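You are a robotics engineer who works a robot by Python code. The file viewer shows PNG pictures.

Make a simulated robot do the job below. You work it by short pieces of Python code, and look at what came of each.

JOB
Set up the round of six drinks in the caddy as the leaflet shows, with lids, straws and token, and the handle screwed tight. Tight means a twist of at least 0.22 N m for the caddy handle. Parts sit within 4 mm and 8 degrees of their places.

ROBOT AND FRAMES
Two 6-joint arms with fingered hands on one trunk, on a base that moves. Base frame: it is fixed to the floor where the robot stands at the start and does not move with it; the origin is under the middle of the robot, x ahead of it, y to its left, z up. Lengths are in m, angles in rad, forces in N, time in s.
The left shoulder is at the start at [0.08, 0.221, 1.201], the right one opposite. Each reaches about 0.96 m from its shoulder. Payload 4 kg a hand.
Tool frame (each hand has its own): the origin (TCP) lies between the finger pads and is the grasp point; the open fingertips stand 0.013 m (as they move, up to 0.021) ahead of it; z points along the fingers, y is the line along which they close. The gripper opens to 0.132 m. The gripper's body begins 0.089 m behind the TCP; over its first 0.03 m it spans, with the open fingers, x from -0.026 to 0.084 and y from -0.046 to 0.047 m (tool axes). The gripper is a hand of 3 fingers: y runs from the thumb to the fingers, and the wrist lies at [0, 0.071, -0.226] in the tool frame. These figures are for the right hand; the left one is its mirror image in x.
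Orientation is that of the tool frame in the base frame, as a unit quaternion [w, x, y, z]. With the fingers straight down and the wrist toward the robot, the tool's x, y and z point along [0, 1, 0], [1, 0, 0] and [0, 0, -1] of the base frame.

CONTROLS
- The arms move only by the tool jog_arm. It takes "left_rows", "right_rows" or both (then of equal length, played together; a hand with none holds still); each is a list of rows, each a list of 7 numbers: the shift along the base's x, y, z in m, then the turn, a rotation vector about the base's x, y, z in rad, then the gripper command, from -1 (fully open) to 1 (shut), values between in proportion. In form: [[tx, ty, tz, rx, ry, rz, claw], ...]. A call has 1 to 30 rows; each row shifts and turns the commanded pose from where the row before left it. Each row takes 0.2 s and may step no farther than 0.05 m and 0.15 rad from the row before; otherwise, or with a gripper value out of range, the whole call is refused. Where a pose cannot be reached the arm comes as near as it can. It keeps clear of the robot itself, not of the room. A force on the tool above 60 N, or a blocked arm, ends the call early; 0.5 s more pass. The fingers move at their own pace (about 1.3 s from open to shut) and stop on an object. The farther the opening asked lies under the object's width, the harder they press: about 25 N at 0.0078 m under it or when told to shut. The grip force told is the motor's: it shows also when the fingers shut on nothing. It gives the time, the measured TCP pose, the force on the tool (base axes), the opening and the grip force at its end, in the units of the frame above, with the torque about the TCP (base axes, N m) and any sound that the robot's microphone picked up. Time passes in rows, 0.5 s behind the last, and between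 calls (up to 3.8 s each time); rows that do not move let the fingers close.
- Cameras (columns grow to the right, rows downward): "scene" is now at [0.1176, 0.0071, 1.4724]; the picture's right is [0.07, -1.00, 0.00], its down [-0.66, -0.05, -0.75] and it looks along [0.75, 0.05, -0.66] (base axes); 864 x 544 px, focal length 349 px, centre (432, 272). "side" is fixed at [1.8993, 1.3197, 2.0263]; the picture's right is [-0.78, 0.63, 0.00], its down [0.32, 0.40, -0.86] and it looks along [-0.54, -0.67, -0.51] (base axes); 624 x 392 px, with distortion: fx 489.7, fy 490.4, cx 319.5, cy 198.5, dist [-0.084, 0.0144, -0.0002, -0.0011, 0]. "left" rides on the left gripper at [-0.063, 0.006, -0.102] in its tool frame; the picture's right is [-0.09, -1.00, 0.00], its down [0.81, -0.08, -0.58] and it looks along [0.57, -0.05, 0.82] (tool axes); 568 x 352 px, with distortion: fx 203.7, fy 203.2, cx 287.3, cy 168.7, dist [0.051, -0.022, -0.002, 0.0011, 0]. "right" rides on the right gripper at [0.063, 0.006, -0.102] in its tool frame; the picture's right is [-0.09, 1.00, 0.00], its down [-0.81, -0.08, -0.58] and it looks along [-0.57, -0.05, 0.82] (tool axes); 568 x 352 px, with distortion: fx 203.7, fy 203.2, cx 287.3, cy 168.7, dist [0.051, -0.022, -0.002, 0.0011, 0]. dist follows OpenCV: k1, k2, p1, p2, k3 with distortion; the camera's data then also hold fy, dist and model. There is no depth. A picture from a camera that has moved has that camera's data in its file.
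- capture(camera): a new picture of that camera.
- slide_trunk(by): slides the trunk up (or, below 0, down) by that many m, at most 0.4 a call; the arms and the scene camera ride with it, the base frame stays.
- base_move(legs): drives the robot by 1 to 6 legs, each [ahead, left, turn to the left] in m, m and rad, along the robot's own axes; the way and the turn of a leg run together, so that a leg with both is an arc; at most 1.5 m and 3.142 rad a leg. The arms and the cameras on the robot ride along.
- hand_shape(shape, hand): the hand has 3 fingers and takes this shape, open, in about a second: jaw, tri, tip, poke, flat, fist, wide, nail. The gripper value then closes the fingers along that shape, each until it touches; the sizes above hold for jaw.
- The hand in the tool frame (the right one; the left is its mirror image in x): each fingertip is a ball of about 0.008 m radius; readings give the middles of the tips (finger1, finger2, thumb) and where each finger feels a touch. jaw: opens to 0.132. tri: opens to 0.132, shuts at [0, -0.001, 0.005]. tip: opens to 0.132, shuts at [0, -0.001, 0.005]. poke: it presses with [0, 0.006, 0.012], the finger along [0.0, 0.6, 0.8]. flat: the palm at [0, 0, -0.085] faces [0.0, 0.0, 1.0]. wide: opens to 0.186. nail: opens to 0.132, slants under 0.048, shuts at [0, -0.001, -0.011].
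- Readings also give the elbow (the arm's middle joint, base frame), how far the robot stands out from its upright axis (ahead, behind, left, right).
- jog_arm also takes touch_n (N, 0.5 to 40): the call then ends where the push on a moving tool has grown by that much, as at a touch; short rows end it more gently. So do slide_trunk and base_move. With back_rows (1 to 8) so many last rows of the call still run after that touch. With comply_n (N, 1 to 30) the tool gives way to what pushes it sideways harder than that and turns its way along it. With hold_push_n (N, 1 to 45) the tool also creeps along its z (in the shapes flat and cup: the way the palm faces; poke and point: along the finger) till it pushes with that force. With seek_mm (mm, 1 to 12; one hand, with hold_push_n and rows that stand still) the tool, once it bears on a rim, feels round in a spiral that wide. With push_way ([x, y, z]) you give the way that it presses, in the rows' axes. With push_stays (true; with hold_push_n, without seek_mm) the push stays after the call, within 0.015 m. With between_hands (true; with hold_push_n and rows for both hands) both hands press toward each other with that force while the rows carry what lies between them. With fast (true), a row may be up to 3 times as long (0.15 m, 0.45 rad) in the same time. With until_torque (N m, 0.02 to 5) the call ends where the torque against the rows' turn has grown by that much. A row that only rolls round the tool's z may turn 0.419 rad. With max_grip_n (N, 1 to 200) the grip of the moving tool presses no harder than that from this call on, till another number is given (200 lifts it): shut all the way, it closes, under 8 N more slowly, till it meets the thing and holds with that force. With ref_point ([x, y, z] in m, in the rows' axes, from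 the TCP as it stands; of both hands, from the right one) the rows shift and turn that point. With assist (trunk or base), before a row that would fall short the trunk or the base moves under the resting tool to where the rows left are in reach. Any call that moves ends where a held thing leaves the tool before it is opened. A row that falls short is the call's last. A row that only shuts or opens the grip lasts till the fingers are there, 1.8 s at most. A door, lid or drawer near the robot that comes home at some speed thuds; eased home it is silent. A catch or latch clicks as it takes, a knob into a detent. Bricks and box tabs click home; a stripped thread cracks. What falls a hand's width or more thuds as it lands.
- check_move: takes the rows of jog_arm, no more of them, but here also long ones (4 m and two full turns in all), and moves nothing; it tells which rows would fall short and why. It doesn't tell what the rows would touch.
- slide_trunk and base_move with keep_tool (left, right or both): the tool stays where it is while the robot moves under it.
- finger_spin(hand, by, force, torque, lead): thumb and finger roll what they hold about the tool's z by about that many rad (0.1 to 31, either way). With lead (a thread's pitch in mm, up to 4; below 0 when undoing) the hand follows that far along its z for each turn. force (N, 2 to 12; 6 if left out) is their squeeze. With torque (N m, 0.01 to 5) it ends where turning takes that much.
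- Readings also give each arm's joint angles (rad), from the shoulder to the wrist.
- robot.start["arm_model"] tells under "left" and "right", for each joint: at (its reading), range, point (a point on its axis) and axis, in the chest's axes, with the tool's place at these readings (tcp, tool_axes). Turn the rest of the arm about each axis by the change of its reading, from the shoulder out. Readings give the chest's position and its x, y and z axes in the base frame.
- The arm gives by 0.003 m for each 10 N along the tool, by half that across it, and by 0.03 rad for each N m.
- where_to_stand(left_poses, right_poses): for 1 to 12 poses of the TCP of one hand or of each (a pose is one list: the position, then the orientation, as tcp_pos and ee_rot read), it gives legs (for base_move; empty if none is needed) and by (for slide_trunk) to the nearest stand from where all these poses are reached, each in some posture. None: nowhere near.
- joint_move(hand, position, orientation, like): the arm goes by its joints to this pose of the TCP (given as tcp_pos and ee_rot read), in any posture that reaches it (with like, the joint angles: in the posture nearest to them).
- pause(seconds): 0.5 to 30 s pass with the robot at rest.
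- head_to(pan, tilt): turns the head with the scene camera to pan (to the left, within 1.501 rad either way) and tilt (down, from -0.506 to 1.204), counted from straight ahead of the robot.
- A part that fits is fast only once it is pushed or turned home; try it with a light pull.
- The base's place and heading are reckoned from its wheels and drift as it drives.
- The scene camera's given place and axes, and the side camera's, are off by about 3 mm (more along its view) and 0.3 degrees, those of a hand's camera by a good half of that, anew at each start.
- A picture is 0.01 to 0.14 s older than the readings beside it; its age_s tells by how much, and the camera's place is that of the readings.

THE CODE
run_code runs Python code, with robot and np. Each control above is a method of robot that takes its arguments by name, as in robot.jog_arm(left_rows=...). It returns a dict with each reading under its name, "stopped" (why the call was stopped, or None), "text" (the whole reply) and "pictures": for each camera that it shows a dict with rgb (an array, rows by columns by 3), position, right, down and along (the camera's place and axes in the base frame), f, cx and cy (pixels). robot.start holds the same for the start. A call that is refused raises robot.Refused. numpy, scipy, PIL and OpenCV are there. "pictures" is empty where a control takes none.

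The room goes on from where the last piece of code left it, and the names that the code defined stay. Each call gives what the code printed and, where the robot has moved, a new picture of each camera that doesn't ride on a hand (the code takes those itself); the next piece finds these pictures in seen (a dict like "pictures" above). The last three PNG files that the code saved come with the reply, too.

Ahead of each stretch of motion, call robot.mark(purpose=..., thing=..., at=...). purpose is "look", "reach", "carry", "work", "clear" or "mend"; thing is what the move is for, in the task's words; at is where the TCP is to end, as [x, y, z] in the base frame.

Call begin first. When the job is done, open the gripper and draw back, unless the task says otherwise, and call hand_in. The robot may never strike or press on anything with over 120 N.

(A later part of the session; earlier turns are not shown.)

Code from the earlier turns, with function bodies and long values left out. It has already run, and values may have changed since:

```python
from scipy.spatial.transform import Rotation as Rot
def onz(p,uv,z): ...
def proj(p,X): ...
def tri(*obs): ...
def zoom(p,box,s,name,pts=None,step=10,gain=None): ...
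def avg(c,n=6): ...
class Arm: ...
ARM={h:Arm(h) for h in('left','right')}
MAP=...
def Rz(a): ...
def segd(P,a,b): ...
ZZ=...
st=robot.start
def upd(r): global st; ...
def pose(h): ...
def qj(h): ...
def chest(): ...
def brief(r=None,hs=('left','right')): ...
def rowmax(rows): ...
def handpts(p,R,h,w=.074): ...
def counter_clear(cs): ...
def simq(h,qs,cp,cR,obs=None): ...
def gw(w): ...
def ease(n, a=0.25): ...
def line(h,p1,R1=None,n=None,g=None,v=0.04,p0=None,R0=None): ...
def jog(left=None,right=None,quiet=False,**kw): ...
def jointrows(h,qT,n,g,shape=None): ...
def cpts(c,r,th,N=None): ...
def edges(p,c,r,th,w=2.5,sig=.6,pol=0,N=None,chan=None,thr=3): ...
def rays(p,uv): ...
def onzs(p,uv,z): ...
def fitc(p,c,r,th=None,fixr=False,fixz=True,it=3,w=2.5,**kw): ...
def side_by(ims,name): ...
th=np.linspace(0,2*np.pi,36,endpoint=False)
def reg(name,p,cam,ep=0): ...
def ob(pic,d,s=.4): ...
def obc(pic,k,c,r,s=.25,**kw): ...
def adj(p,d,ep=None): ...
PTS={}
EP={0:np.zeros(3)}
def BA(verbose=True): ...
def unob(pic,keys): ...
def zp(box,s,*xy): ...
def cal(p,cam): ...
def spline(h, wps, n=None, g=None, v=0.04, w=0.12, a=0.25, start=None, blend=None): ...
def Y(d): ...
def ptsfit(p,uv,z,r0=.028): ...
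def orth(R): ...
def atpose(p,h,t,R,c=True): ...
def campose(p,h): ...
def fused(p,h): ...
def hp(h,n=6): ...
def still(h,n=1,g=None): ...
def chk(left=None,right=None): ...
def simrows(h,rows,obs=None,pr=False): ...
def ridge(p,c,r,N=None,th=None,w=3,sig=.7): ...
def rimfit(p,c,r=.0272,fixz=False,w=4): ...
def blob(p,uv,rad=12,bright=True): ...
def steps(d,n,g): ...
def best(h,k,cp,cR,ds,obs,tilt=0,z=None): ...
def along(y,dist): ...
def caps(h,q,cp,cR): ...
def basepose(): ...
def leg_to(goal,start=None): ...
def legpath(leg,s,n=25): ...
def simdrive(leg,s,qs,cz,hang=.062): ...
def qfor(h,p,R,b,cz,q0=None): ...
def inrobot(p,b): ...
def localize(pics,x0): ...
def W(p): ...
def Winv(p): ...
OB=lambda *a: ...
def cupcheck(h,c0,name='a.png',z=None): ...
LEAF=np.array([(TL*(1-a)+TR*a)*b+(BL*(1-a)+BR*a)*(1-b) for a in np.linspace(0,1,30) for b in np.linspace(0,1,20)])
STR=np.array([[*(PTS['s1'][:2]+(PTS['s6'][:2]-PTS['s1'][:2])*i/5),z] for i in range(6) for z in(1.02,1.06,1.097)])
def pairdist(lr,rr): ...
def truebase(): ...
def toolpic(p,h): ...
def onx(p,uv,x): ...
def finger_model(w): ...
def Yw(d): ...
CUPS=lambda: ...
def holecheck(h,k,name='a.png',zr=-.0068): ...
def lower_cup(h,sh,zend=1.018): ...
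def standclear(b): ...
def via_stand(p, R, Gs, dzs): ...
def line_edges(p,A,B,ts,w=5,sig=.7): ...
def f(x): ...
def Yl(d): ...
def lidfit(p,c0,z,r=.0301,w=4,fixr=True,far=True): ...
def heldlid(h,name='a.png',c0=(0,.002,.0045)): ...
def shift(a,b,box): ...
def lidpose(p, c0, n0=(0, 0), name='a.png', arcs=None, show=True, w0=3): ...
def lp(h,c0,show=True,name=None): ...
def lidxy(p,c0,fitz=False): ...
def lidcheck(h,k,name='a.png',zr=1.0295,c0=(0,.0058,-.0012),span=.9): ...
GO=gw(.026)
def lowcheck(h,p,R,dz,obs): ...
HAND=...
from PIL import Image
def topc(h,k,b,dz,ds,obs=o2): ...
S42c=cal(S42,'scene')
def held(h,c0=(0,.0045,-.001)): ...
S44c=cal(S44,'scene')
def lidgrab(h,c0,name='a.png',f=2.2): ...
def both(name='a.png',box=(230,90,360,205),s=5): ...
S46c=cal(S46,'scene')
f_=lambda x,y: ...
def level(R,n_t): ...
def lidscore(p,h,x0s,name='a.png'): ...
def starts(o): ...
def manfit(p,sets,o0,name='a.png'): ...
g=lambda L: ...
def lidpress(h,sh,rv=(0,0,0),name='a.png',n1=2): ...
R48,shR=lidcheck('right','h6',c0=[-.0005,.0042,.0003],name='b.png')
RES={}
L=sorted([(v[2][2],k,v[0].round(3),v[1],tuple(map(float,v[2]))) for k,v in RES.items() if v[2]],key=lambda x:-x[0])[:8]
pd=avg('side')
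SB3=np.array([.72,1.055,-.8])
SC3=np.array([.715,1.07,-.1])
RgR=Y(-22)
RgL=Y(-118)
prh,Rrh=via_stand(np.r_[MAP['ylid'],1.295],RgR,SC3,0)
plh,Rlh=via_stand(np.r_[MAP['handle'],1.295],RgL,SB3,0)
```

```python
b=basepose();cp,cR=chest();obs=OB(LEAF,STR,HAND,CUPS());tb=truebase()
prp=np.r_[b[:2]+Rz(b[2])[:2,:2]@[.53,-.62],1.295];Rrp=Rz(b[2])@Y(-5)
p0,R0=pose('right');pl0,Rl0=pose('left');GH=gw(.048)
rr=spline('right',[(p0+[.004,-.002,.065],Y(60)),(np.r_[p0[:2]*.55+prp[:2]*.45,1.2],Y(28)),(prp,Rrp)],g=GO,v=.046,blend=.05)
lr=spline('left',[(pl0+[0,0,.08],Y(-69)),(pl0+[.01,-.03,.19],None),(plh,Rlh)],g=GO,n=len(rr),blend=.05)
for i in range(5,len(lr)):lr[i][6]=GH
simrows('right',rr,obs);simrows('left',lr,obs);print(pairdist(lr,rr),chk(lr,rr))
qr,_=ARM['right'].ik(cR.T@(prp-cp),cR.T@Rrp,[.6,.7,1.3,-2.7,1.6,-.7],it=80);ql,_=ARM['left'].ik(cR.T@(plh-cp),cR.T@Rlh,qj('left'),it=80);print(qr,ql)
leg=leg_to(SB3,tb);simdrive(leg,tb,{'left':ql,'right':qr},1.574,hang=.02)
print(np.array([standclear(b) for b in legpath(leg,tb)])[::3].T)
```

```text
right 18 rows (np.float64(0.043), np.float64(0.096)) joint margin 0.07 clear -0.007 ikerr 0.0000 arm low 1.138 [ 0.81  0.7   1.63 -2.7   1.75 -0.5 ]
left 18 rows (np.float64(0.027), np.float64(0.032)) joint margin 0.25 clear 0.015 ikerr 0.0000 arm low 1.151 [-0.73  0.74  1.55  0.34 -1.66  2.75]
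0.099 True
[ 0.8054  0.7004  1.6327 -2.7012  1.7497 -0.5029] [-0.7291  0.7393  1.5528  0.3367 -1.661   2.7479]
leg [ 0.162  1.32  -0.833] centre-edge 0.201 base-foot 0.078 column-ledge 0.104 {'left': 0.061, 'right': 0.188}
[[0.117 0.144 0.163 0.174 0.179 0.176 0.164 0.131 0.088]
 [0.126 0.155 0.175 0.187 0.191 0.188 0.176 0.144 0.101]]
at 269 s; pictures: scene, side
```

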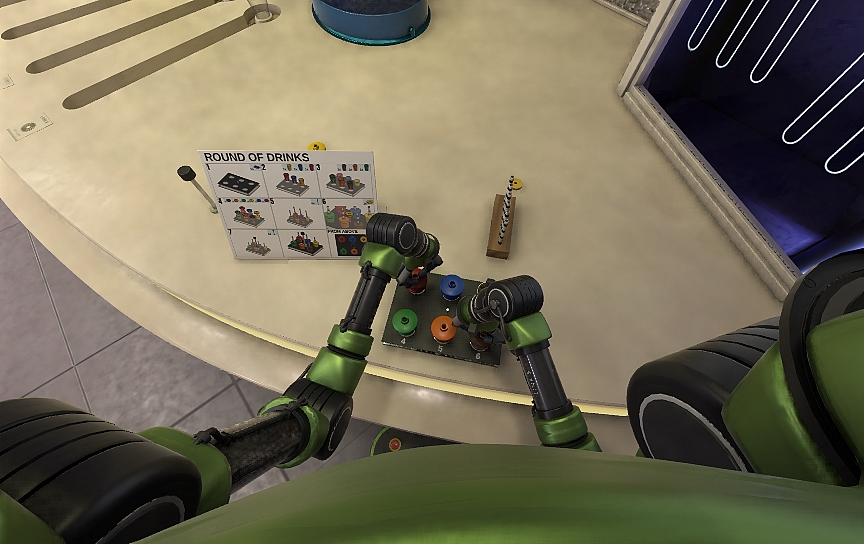

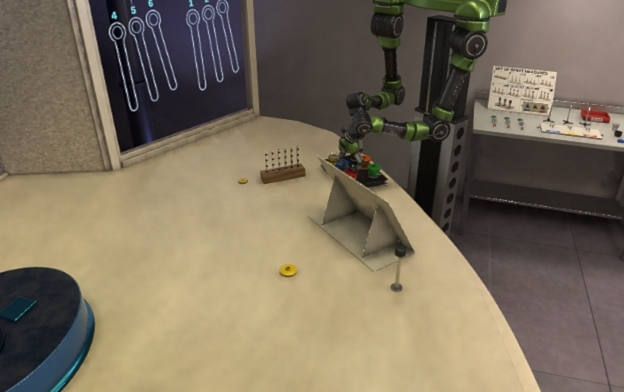

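```python
robot.mark(purpose='clear',thing='red lid and brown lid',at=[float(x) for x in pl0+[0,0,.08]])
jog(left=still('left',1,GO),right=still('right',1,GO),quiet=True)
robot.mark(purpose='reach',thing='handle',at=[float(x) for x in W(np.r_[MAP['handle'],1.09])])
jog(left=lr,right=rr);print(st['left_fingertips'])
S49=avg('scene');zoom(S49,(370,250,520,380),7,'b.png',gain=.7)
r=upd(robot.base_move(legs=[leg_to(SB3,truebase())]));brief(r,['right','left']);print(truebase())
S50=avg('scene');S50c=cal(S50,'scene')
kk=['ylid','knob','hfoot','lTL','lTR','lBL','lBR','c1','c4','c6','token','s6']
uv=proj(S50c,W(np.array([PTS[k] for k in kk])));print(dict(zip(kk,uv.round(1).tolist())))
zoom(S50c,(400,100,780,340),3.4,'a.png',uv,step=20)
L50=hp('left');zoom(L50,(130,0,430,200),4,'c.png',proj(L50,W(np.array([PTS[k] for k in kk]))))
```

```text
t 275.0 stopped: None | base [0.0446, -0.0355, -0.029] chest z 1.5734
  left [0.5586, -0.2716, 1.2939] yaw -73.8 z [ 0.004  0.001 -1.   ] F [0.1, 0.2, 0.4] T [0.0, 0.01, 0.01] w 0.0483 g 0.1 q [-0.735  0.73   1.578  0.326 -1.67   2.752]
  right [0.5568, -0.6729, 1.2927] yaw -6.8 z [-0.002  0.006 -1.   ] F [-0.3, 0.2, 0.0] T [0.02, 0.02, -0.02] w 0.0266 g 0.1 q [ 0.812  0.7    1.637 -2.695  1.758 -0.501]
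  + left joints allow a turn about the tool's z of [0.873, -0.175]
  + right joints allow a turn about the tool's z of [0.175, -0.698]
[[-0.0125, 0.0313, -0.0106], [0.0121, 0.0313, -0.0097], [0.0001, -0.0339, -0.012]]
t 281.6 stopped: None | base [0.7596, 1.0641, -0.91] chest z 1.5734
  right [0.5914, 0.2645, 1.2933] yaw -57.6 z [ 0.001  0.002 -1.   ] F [-0.6, 0.8, 0.1] T [-0.04, 0.01, -0.01] w 0.0266 g 0.1 q [ 0.813  0.702  1.635 -2.693  1.756 -0.503]
  left [0.9036, 0.5163, 1.2948] yaw -124.7 z [ 0.004 -0.008 -1.   ] F [0.0, 0.1, -0.5] T [-0.02, 0.0, -0.03] w 0.0483 g 0.0 q [-0.737  0.731  1.574  0.326 -1.667  2.754]
  + cut short leg 1
[ 0.74    1.0667 -0.8478]
{'ylid': [472.1, 168.7], 'knob': [496.9, 240.0], 'hfoot': [487.3, 271.3], 'lTL': [546.1, 191.9], 'lTR': [625.8, 96.8], 'lBL': [564.2, 281.9], 'lBR': [630.3, 190.1], 'c1': [655.0, 179.2], 'c4': [717.0, 221.4], 'c6': [766.4, 173.7], 'token': [607.4, 89.1], 's6': [646.7, 70.4]}
at 282 s; pictures: scene, side, b.png, a.png, c.png
```

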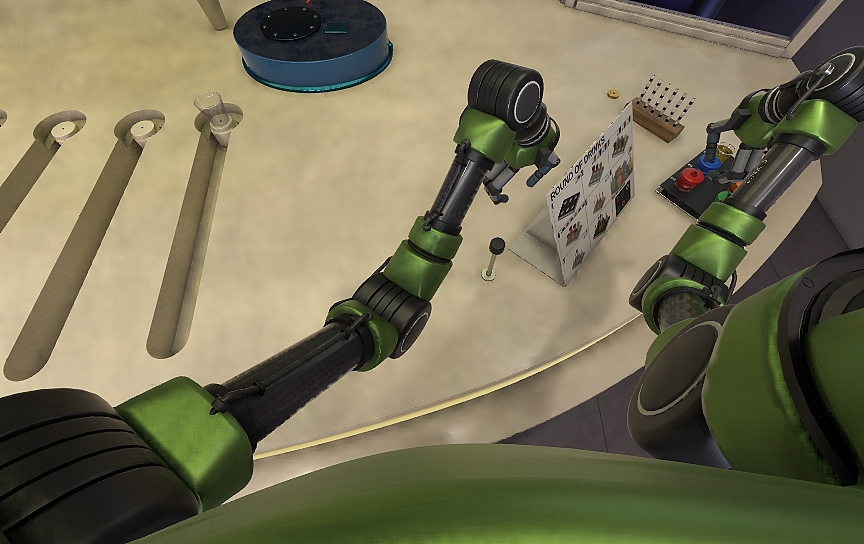

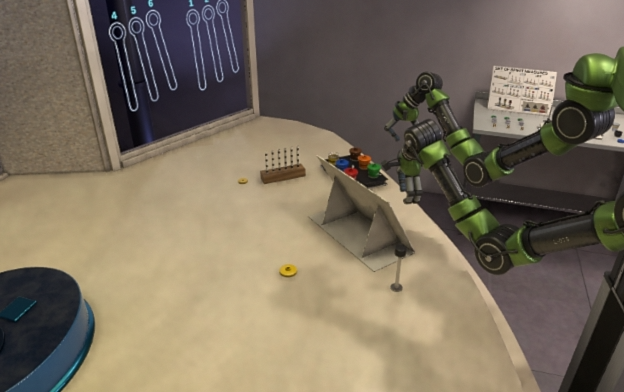

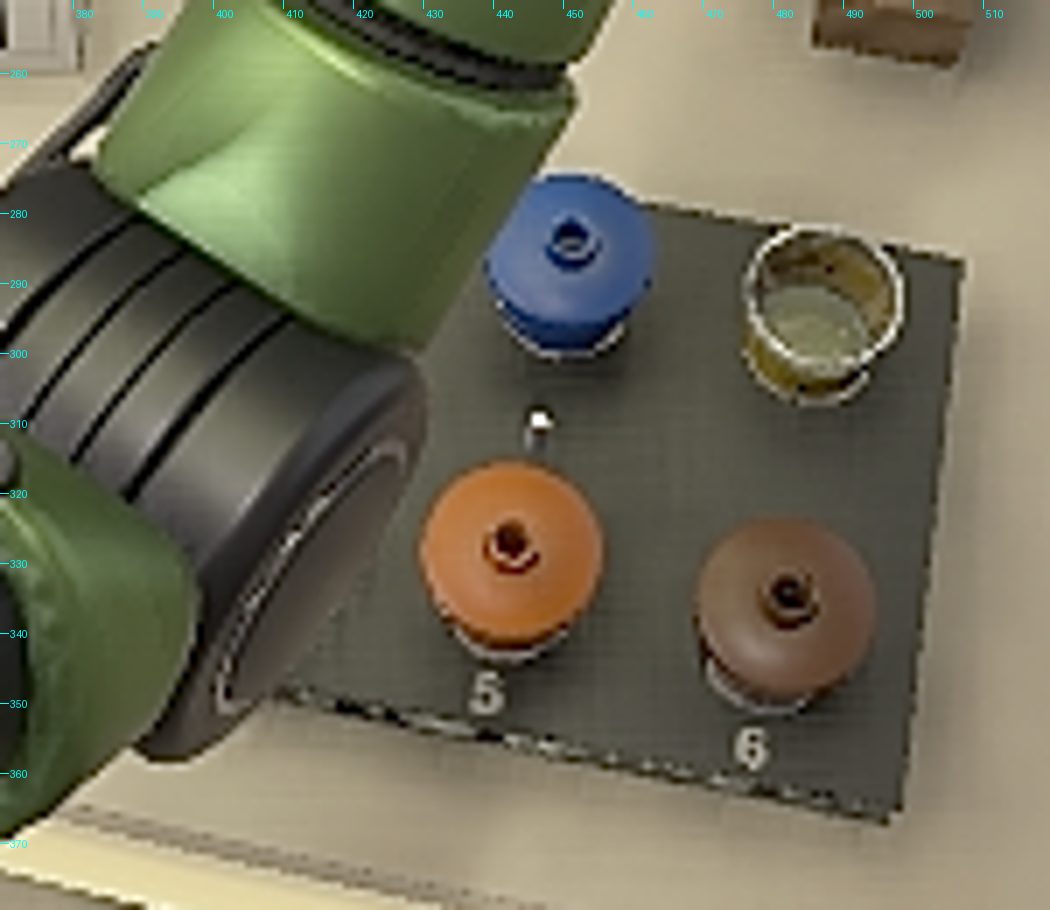

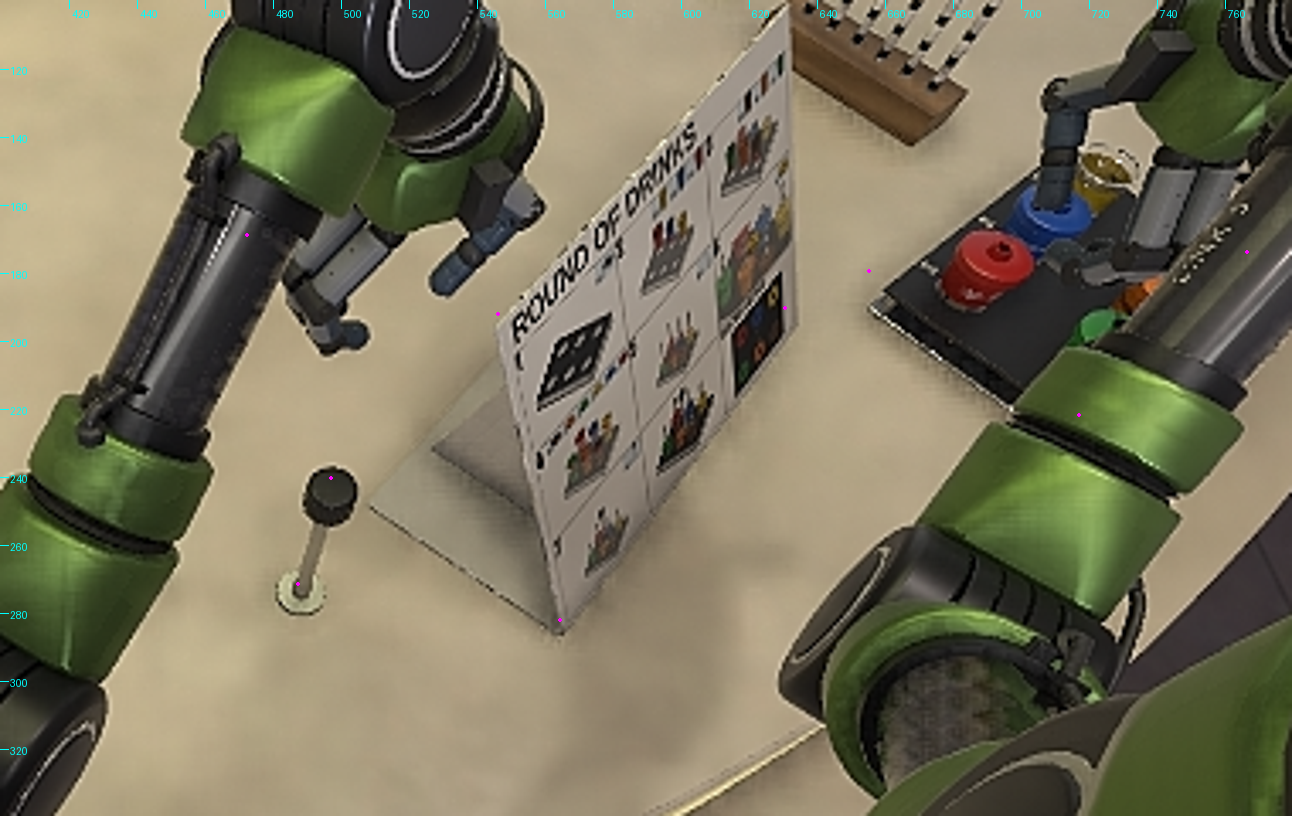

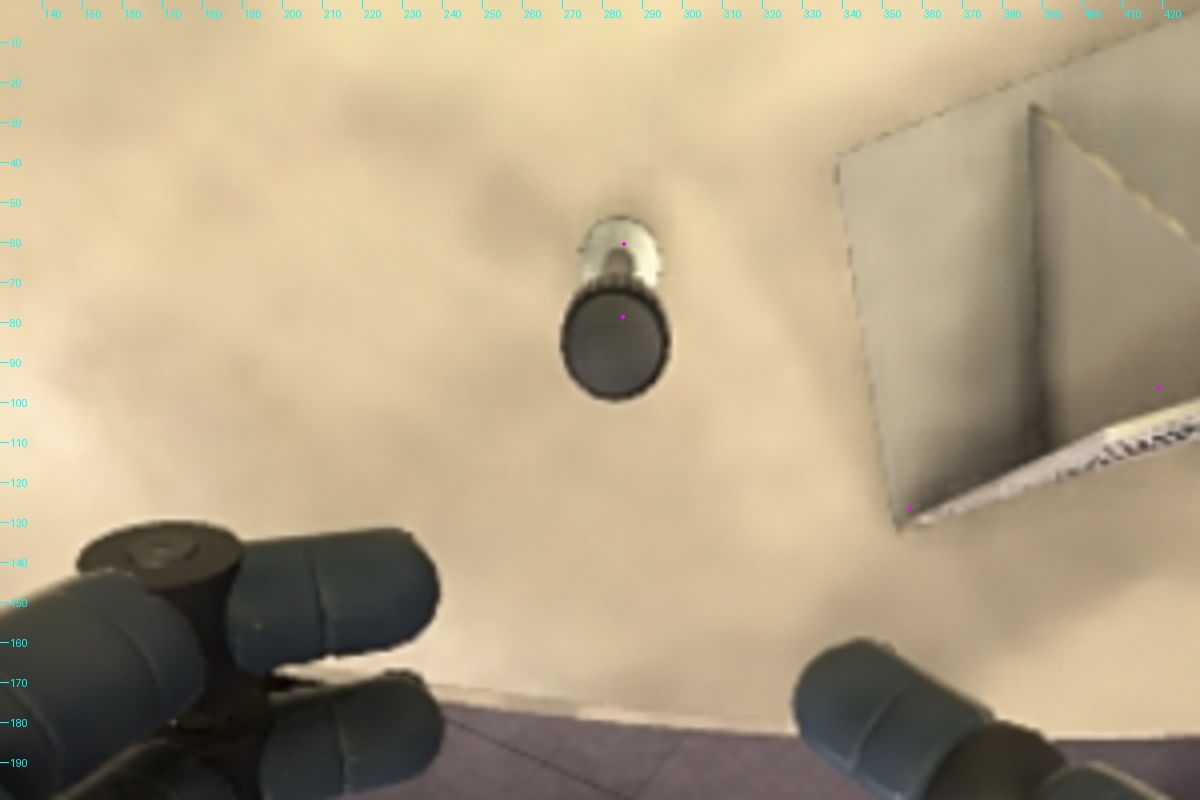

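```python
reg('S50',S50,'scene',9);f_=lambda x,y:(400+x/3.4-.5,100+y/3.4-.5)
ob('S50',{'knob':f_(332,487),'hfoot':f_(301,592),'lBL':f_(559,635),'c1':f_(886,290)});ob('S50',{'lTL':f_(498,325),'token':(612.8,93.3)},.8)
EP[9]=localize(['S50'],EP[8]);DR=EP[9];print(truebase(),PTS['knob'],PTS['hfoot'],W(PTS['knob']))
kn=onz(L50,(283,85.3),1.116);ft=onz(L50,(284.3,65),.954);print(kn,ft)
print(tri([(L50,(283,85.3)),(S50c,f_(332,487))]) if False else '')
for r_ in(.017,):
    zoom(L50,(255,45,315,110),14,'a.png',proj(L50,np.r_[cpts(kn,r_,th),cpts(np.r_[kn[:2],.954],.02,th)]),step=5,gain=.7)
obs=OB(LEAF);p0,R0=pose('left');cp,cR=chest()
def handcl(h,p,R,w,obs):
    return min(segd(obs,a,b)-r for a,b,r in[(p+R@[0,-w,-.012],p+R@[0,-w-.05,-.06],.012),(p+R@[0,-w-.05,-.06],p+R@[0,-.035,-.11],.014),(p+R@[0,w,-.012],p+R@[0,w+.04,-.03],.024),(p+R@[0,w+.04,-.03],p+R@[0,.04,-.1],.024)])
for yw in(-128,-140,-152,-164):
    Rg=Yw(yw);pg=np.r_[kn[:2],1.09]
    print(yw,'fingers clear %.3f'%min(handcl('left',pg+[0,0,z],Rg,.034,obs) for z in np.linspace(0,.2,21)));simrows('left',spline('left',[(pg+[0,0,.13],Rg),(pg,None)],g=GH),obs)
```

```text
drift [ 0.0683 -0.073   0.0901] res [('S50', 'lTL', [1.4, 0.5]), ('S50', 'token', [1.5, -0.5])]
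[ 0.7291  1.0551 -0.8199] [0.9242 0.5264 1.1158] [0.9245 0.5266 0.955 ] [0.9063 0.52   1.1158]
[0.9045 0.5198 1.116 ] [0.9046 0.5194 0.954 ]

-128 fingers clear 0.025
left 7 rows (np.float64(0.037), np.float64(0.068)) joint margin 0.28 clear 0.046 ikerr 0.0000 arm low 1.208 [-0.71  0.53  1.29  0.45 -1.28  2.43]
-140 fingers clear 0.036
left 8 rows (np.float64(0.038), np.float64(0.113)) joint margin 0.29 clear 0.053 ikerr 0.0000 arm low 1.213 [-0.7   0.56  1.24  0.55 -1.36  2.22]
-152 fingers clear 0.049
left 11 rows (np.float64(0.034), np.float64(0.103)) joint margin 0.28 clear 0.059 ikerr 0.0000 arm low 1.220 [-0.68  0.6   1.17  0.63 -1.46  2.02]
-164 fingers clear 0.065
left 13 rows (np.float64(0.036), np.float64(0.108)) joint margin 0.23 clear 0.057 ikerr 0.0000 arm low 1.227 [-0.68  0.65  1.09  0.68 -1.57  1.83]
at 282 s; pictures: a.png
```

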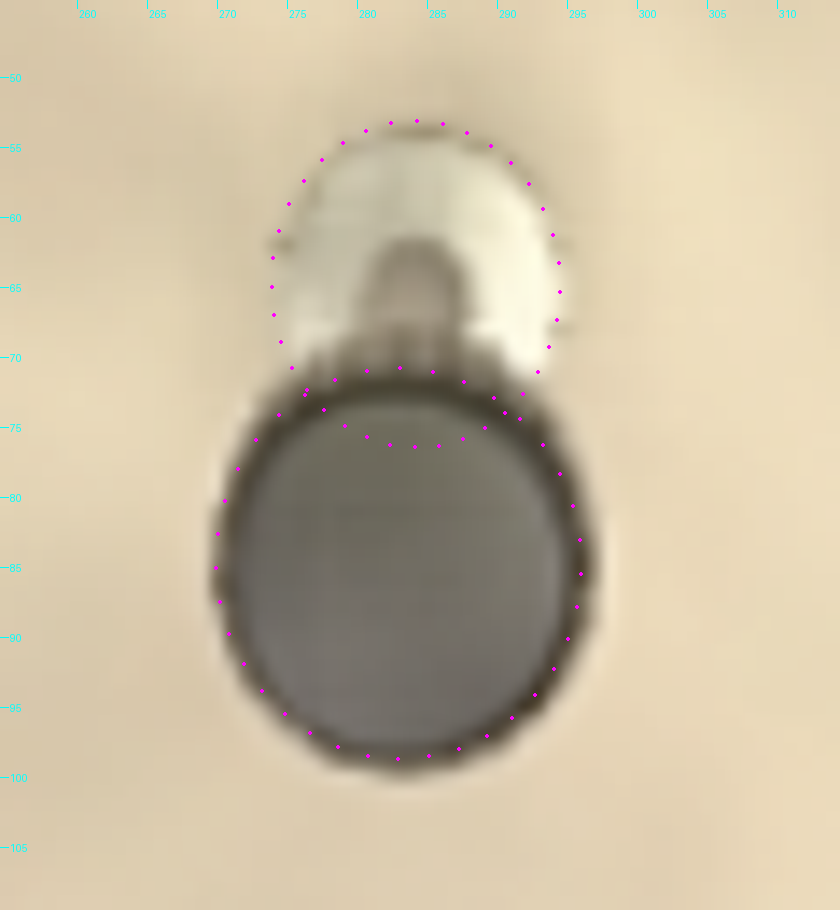

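```python
Rg=Yw(-153);oH=np.array([.001,.002,0]);pg=np.r_[kn[:2],1.126]-Rg@oH
lr=spline('left',[(pg+[0,0,.06],Rg),(pg,None)],g=GH,w=.14,blend=.03);simrows('left',lr,obs)
robot.mark(purpose='reach',thing='handle',at=[float(pg[0]),float(pg[1]),1.09])
jog(left=lr)
L51=hp('left');c_,r_=fitc(L51,kn,.018,w=3)[:2];print(c_,r_)
zoom(L51,(220,75,350,205),7,'a.png',proj(L51,np.r_[cpts(kn,.018,th),cpts(kn-[0,0,.024],.018,th),cpts(np.r_[kn[:2],.954],.02,th)]),gain=.7)
```

```text
left 8 rows (np.float64(0.034), np.float64(0.12)) joint margin 0.29 clear 0.053 ikerr 0.0000 arm low 1.231 [-0.68  0.62  1.24  0.63 -1.54  2.06]
t 283.8 stopped: None | base [0.7593, 1.064, -0.91] chest z 1.5739
  left [0.903, 0.5178, 1.125] yaw -158.1 z [ 0.003  0.005 -1.   ] F [0.0, -0.1, 0.4] T [-0.01, 0.02, 0.03] w 0.0483 g 0.1 q [-0.689  0.618  1.246  0.625 -1.546  2.073]
  + left joints allow a turn about the tool's z of [1.047, -0.873]
[0.9049 0.5186 1.116 ] 0.01777610436181695
at 284 s; pictures: scene, side, a.png
```

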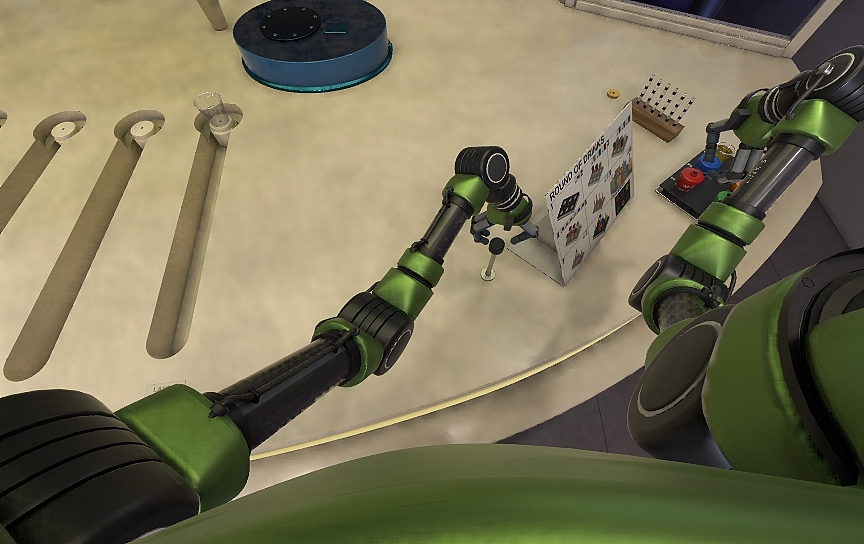

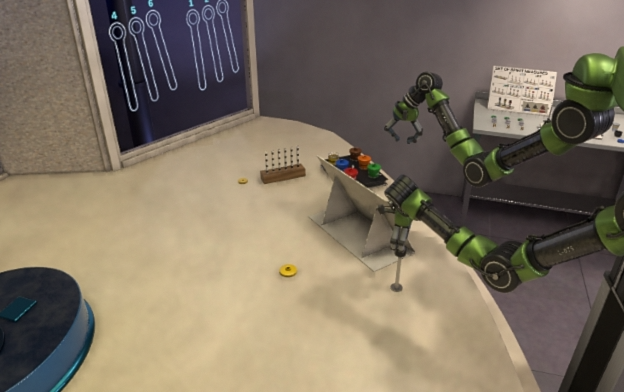

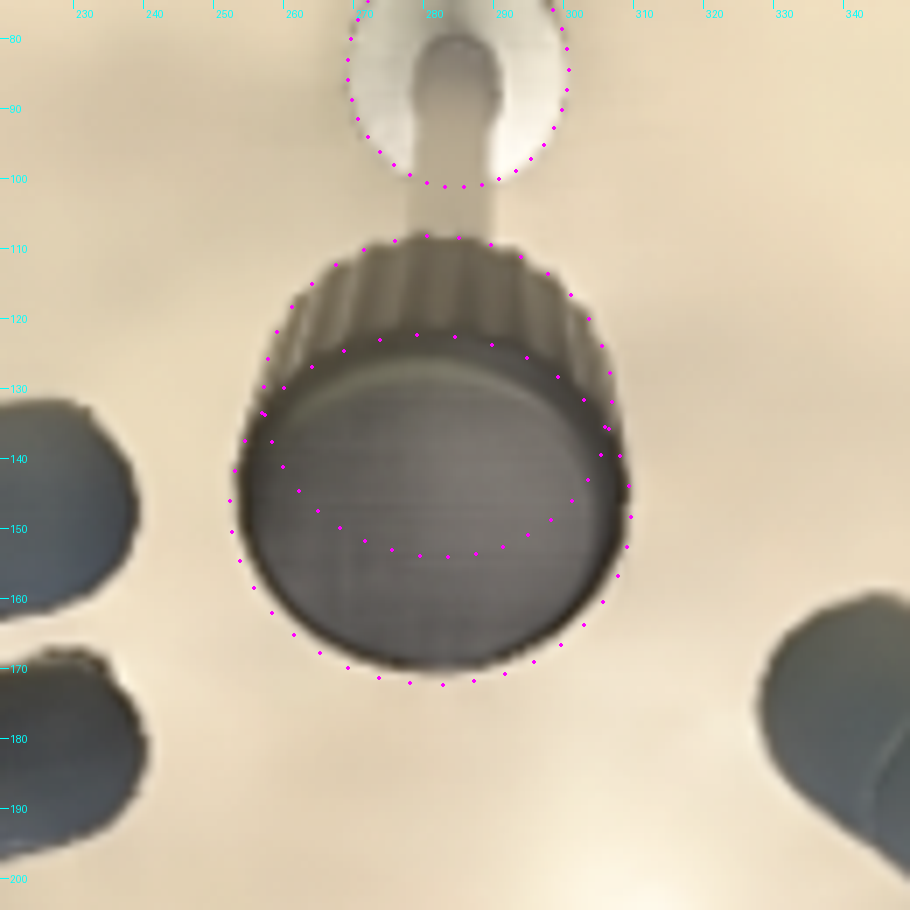

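```python
p=L51;kn=np.array([.9046,.5195,1.116]);d=kn-p['t']-p['R']@np.r_[oH[:2],.01];print(p['R'].T@(kn-p['t']),d)
dz=p['t'][2]-1.089
jog(left=[[d[0]/2,d[1]/2,-dz*.25,0,0,0,GH],[d[0]/2,d[1]/2,-dz*.4,0,0,0,GH],[0,0,-dz*.35,0,0,0,GH]]+still('left',1,GH)+still('left',2,1.),max_grip_n=6)
print(st['left_fingertips'])
L52=hp('left');zoom(L52,(220,65,350,215),6,'a.png',proj(L52,np.r_[cpts(kn-[0,0,.003],.018,th),cpts(kn-[0,0,.024],.018,th),cpts(np.r_[kn[:2],.954],.02,th)]),gain=.7)
```

```text
[0.0002 0.0026 0.0094] [ 0.0008 -0.0005  0.0006]
t 287.0 stopped: None | base [0.7593, 1.064, -0.91] chest z 1.5739
  left [0.9035, 0.5174, 1.0878] yaw -158.0 z [ 0.003  0.005 -1.   ] F [0.1, 0.2, -0.3] T [-0.01, 0.02, 0.0] w 0.0287 g 5.1 q [-0.686  0.606  1.161  0.63  -1.47   2.014]
  + left_mean force [0.11, 0.01, -0.1]
  + left_touch [[-0.0081, 0.0176, -0.008], [0.0084, 0.0173, -0.0099], [0.0004, -0.0161, -0.0123]]
  + right_mean force [-0.22, -0.18, -0.18]
  + left joints allow a turn about the tool's z of [1.222, -0.873]
[[-0.0117, 0.0221, -0.0112], [0.012, 0.0231, -0.0102], [0.0004, -0.0232, -0.0119]]
at 287 s; pictures: scene, side, a.png
```

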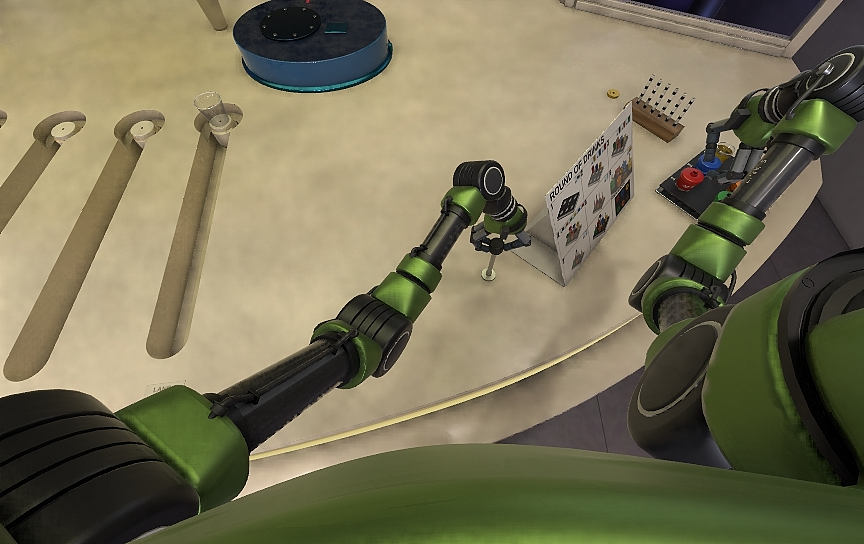

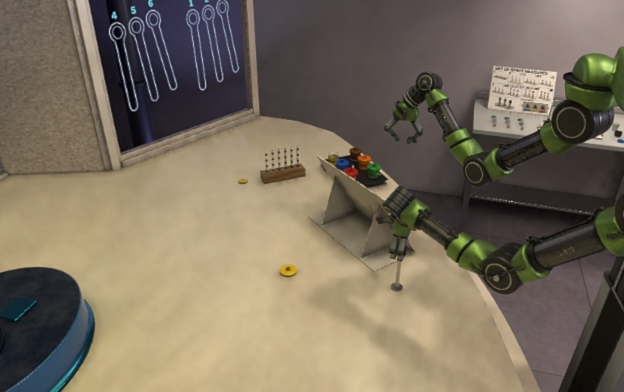

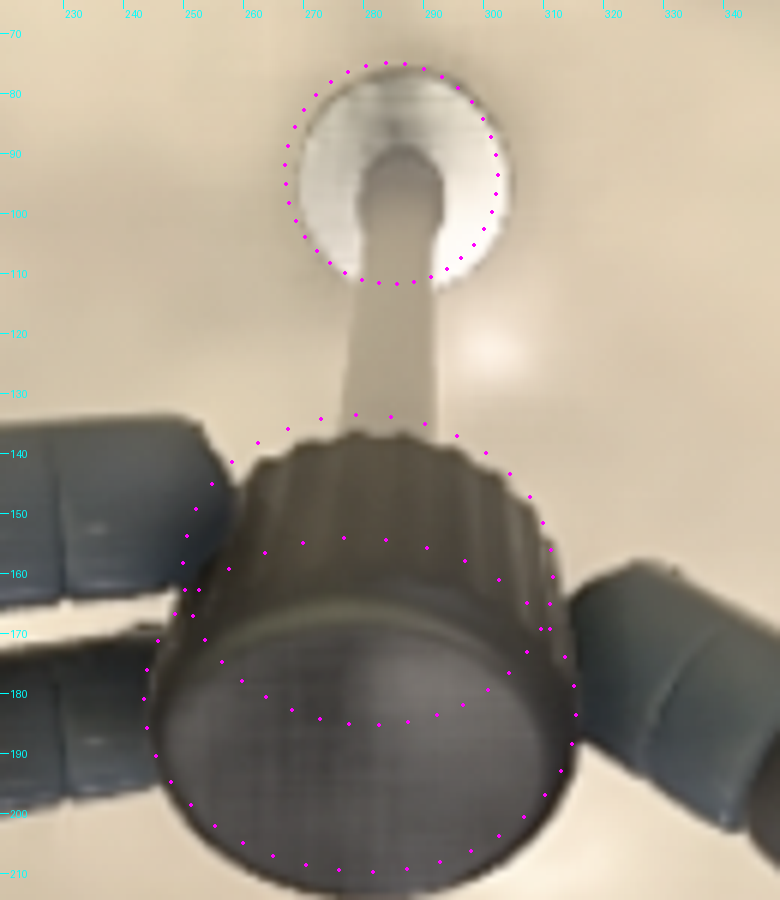

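```python
b=basepose();cp,cR=chest();tb=truebase();obs=OB(LEAF)
SC3=np.array([.715,1.07,-.1])
pl0,Rl0=pose('left');plP=np.r_[b[:2]+Rz(b[2])[:2,:2]@[.565,.2],1.28];RlP=Rz(b[2])@Y(-50)
lr=spline('left',[(pl0+[.004,.004,.06],None),(plP,RlP)],v=.038,blend=.05)
prh,Rrh=via_stand(np.r_[MAP['ylid'],1.29],Y(-22),SC3,0)
rr=spline('right',[(prh,Rrh)],n=len(lr),g=GO)
simrows('left',lr,obs);simrows('right',rr,obs)
p_,R_=pl0.copy(),Rl0;m=9
for r_ in lr:
    p_=p_+r_[:3];R_=Rot.from_rotvec(r_[3:6]).as_matrix()@R_;m=min(m,handcl('left',p_,R_,.024,obs))
print('fingers',m)
ql,_=ARM['left'].ik(cR.T@(plP-cp),cR.T@RlP,qj('left'),it=80);qr,_=ARM['right'].ik(cR.T@(prh-cp),cR.T@Rrh,qj('right'),it=80)
HANDx=HAND;HAND=HAND+[0,0,-5]
leg=leg_to(SC3,tb);simdrive(leg,tb,{'left':ql,'right':qr},1.574,hang=.02);print(np.array([standclear(b) for b in legpath(leg,tb)])[::3].T)
assert chk(lr,rr)
robot.mark(purpose='carry',thing='handle',at=[float(x) for x in plP])
jog(left=lr,right=rr)
def hpic(name='a.png',ref=None):
    p=hp('left');a=zoom(p,(220,65,350,225),5,None,gain=.7)
    b_=zoom(ref or L52,(220,65,350,225),5,None,gain=.7)
    im=Image.new('RGB',(a.width*2,a.height));im.paste(b_,(0,0));im.paste(a,(a.width,0));im.save(name);return p
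L53=hpic()
```

```text
left 18 rows (np.float64(0.035), np.float64(0.077)) joint margin 0.04 clear 0.066 ikerr 0.0000 arm low 1.185 [ 0.09  0.46  2.03  0.61 -1.97  2.58]
right 18 rows (np.float64(0.012), np.float64(0.013)) joint margin 0.15 clear 0.189 ikerr 0.0000 arm low 1.251 [ 0.97  0.99  1.03 -2.72  1.46 -0.62]
fingers 0.05371499140001754
leg [-0.019  0.007  0.72 ] centre-edge 0.194 base-foot 0.028 column-ledge 0.066 {'left': 0.48, 'right': 0.052}
[[0.079 0.092 0.097 0.089 0.082 0.078 0.075 0.074 0.075]
 [0.092 0.104 0.109 0.101 0.094 0.086 0.078 0.071 0.063]]
t 291.3 stopped: None | base [0.7593, 1.064, -0.91] chest z 1.5734
  left [1.2639, 0.7409, 1.2805] yaw -102.3 z [ 0.002 -0.002 -1.   ] F [0.3, 0.5, -1.4] T [0.01, -0.03, 0.0] w 0.0277 g 5.8 q [ 0.086  0.459  2.051  0.611 -1.976  2.585]
  right [0.4546, 0.1704, 1.2898] yaw -68.6 z [-0.002  0.002 -1.   ] F [-0.7, 0.1, -0.5] T [0.0, 0.03, 0.03] w 0.0266 g 0.0 q [ 0.979  0.991  1.044 -2.716  1.47  -0.616]
  + left_touch [[-0.0085, 0.0167, -0.0088], [0.0091, 0.0169, -0.0108], [0.0004, -0.0152, -0.0113]]
  + left joints allow a turn about the tool's z of [0.0, -0.524]
  + right joints allow a turn about the tool's z of [0.175, -0.873]
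at 291 s; pictures: scene, side, a.png
```

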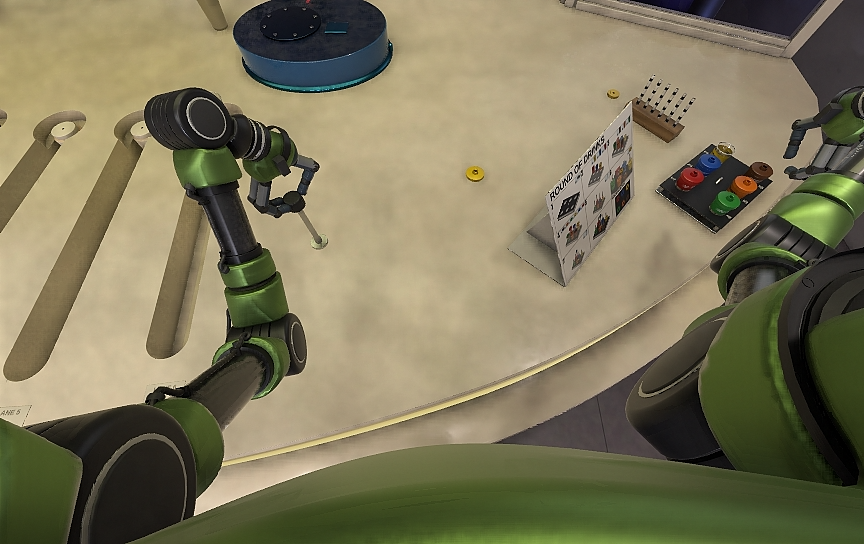

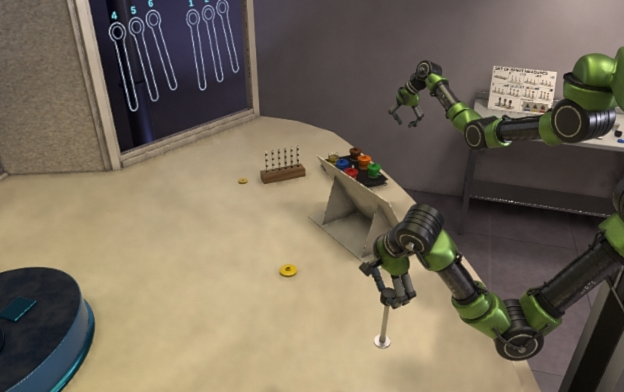

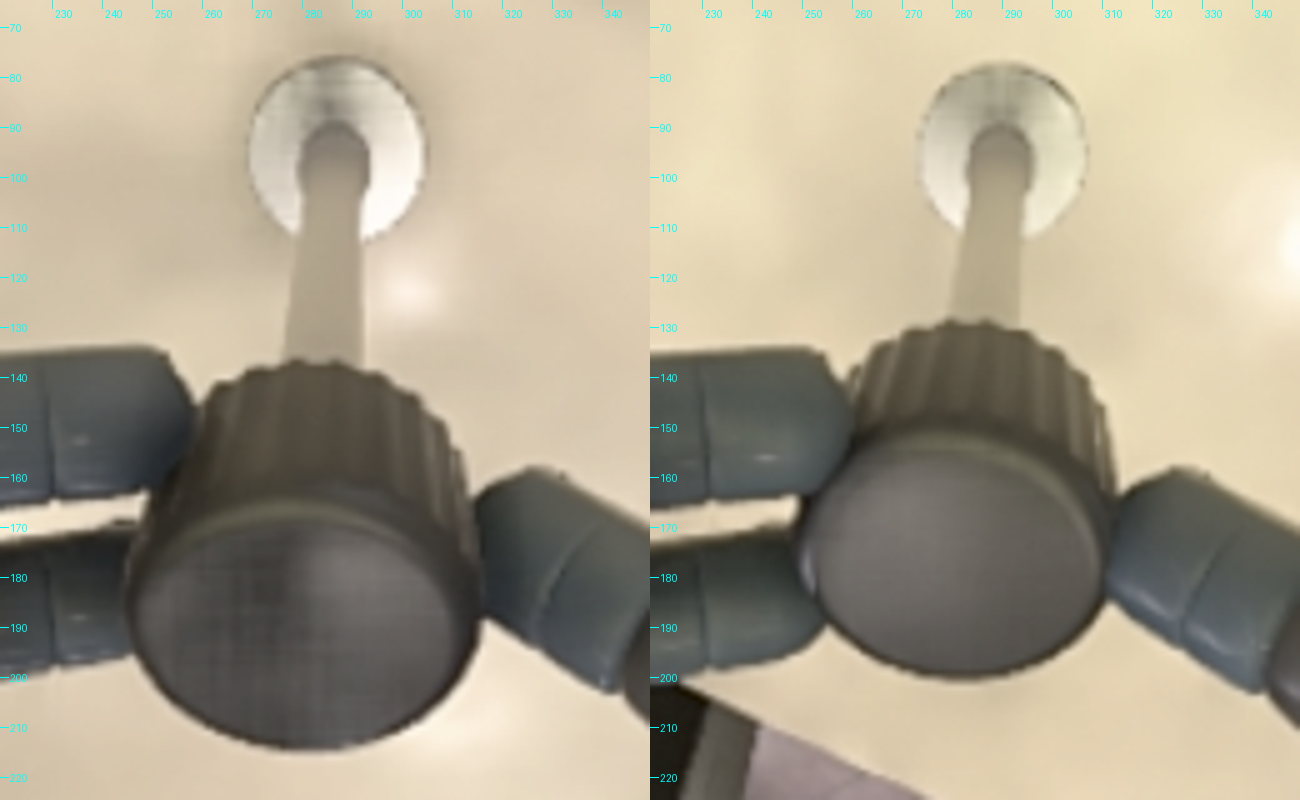

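```python
robot.mark(purpose='mend',thing='handle',at=[1.264,.741,1.10])
r=jog(left=[[0,0,-.045,0,0,0,1.],[0,0,-.05,0,0,0,1.],[0,0,-.05,0,0,0,1.],[0,0,-.026,0,0,0,1.],[0,0,-.009,0,0,0,1.]],max_grip_n=12)
L54=hpic(ref=L53);print(st['left_fingertips'])
```

```text
t 292.8 stopped: None | base [0.7593, 1.064, -0.91] chest z 1.5734
  left [1.2639, 0.7411, 1.1019] yaw -102.0 z [ 0.002 -0.    -1.   ] F [0.5, 0.3, -1.3] T [0.01, 0.03, -0.01] w 0.0271 g 12.3 q [ 0.082  0.194  1.829  0.552 -1.566  2.32 ]
  + left_touch [[-0.0076, 0.016, -0.0057], [0.0082, 0.0167, -0.0086], [0.0001, -0.0159, -0.0118]]
  + left joints allow a turn about the tool's z of [0.698, -0.698]
[[-0.0116, 0.0212, -0.0104], [0.0126, 0.0227, -0.0112], [-0.0002, -0.0223, -0.0117]]
at 293 s; pictures: scene, side, a.png
```

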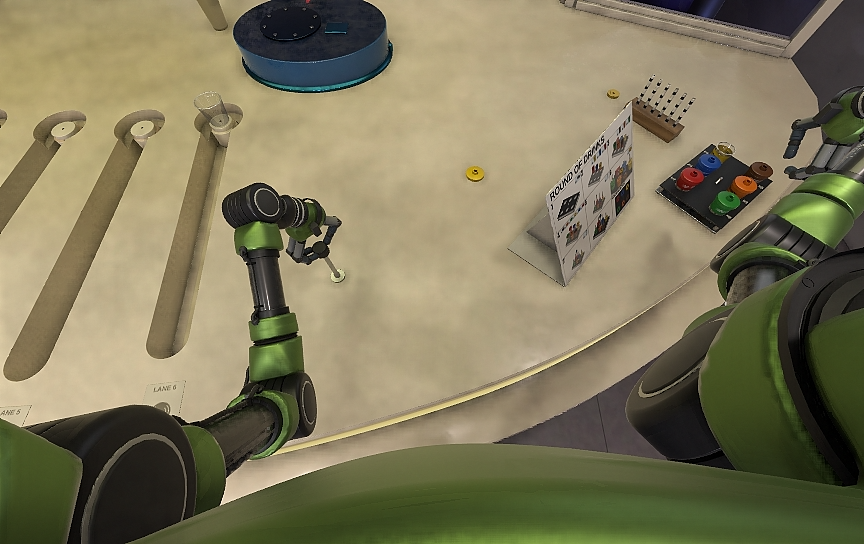

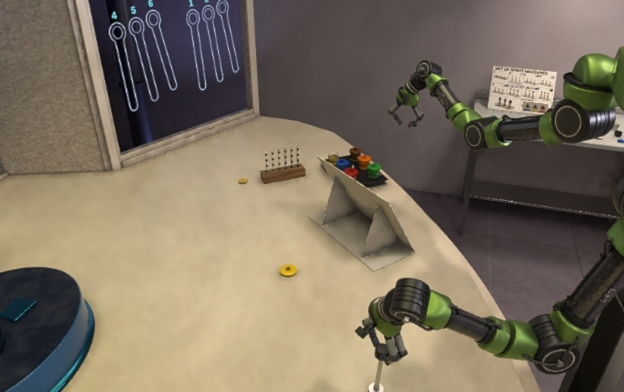

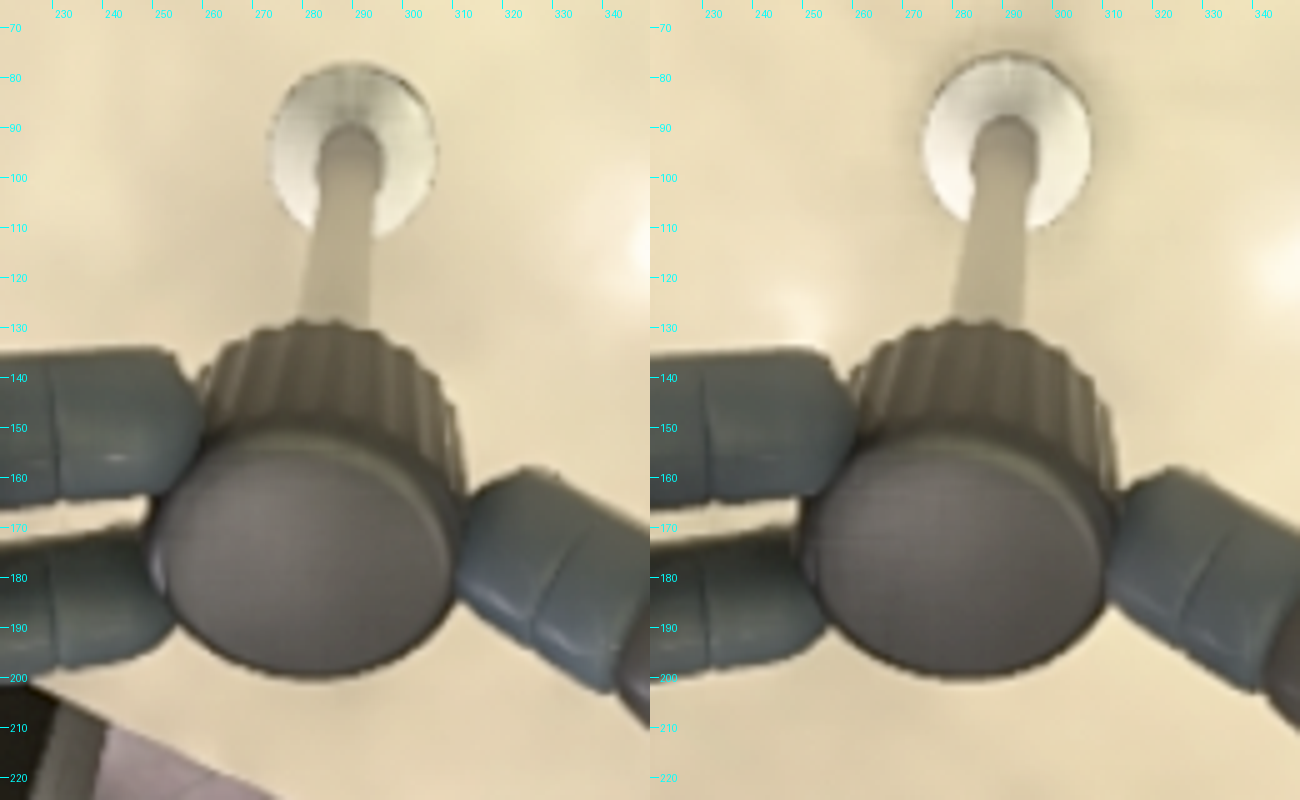

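```python
G36=gw(.037)
robot.mark(purpose='mend',thing='handle',at=[1.264,.741,1.0875])
r=jog(left=[[0,0,-.0038,0,0,0,1.],[0,0,0,0,0,0,1.],[0,0,0,0,0,0,G36],[0,0,-.0105,0,0,0,G36],[0,0,0,0,0,0,G36],[0,0,0,0,0,0,1.],[0,0,0,0,0,0,1.]],max_grip_n=20)
L55=hpic(ref=L52);print(st['left_fingertips'])
```

```text
t 295.7 stopped: None | base [0.7593, 1.064, -0.91] chest z 1.5733
  left [1.2646, 0.7424, 1.0876] yaw -102.0 z [ 0.002 -0.    -1.   ] F [-0.1, 1.3, 1.0] T [0.03, 0.01, 0.06] w 0.028 g 14.4 q [ 0.084  0.183  1.801  0.553 -1.532  2.297]
  + left_mean force [0.07, -0.05, 0.12]
  + left_touch [[-0.0073, 0.0151, -0.0092], [0.0096, 0.0183, -0.0106], [-0.0002, -0.0152, -0.0109]]
  + right_mean force [0.01, 0.13, -0.03]
  + left joints allow a turn about the tool's z of [0.873, -0.698]
[[-0.0119, 0.02, -0.0123], [0.0126, 0.0227, -0.0112], [0.0002, -0.0223, -0.0124]]
at 296 s; pictures: scene, side, a.png
```

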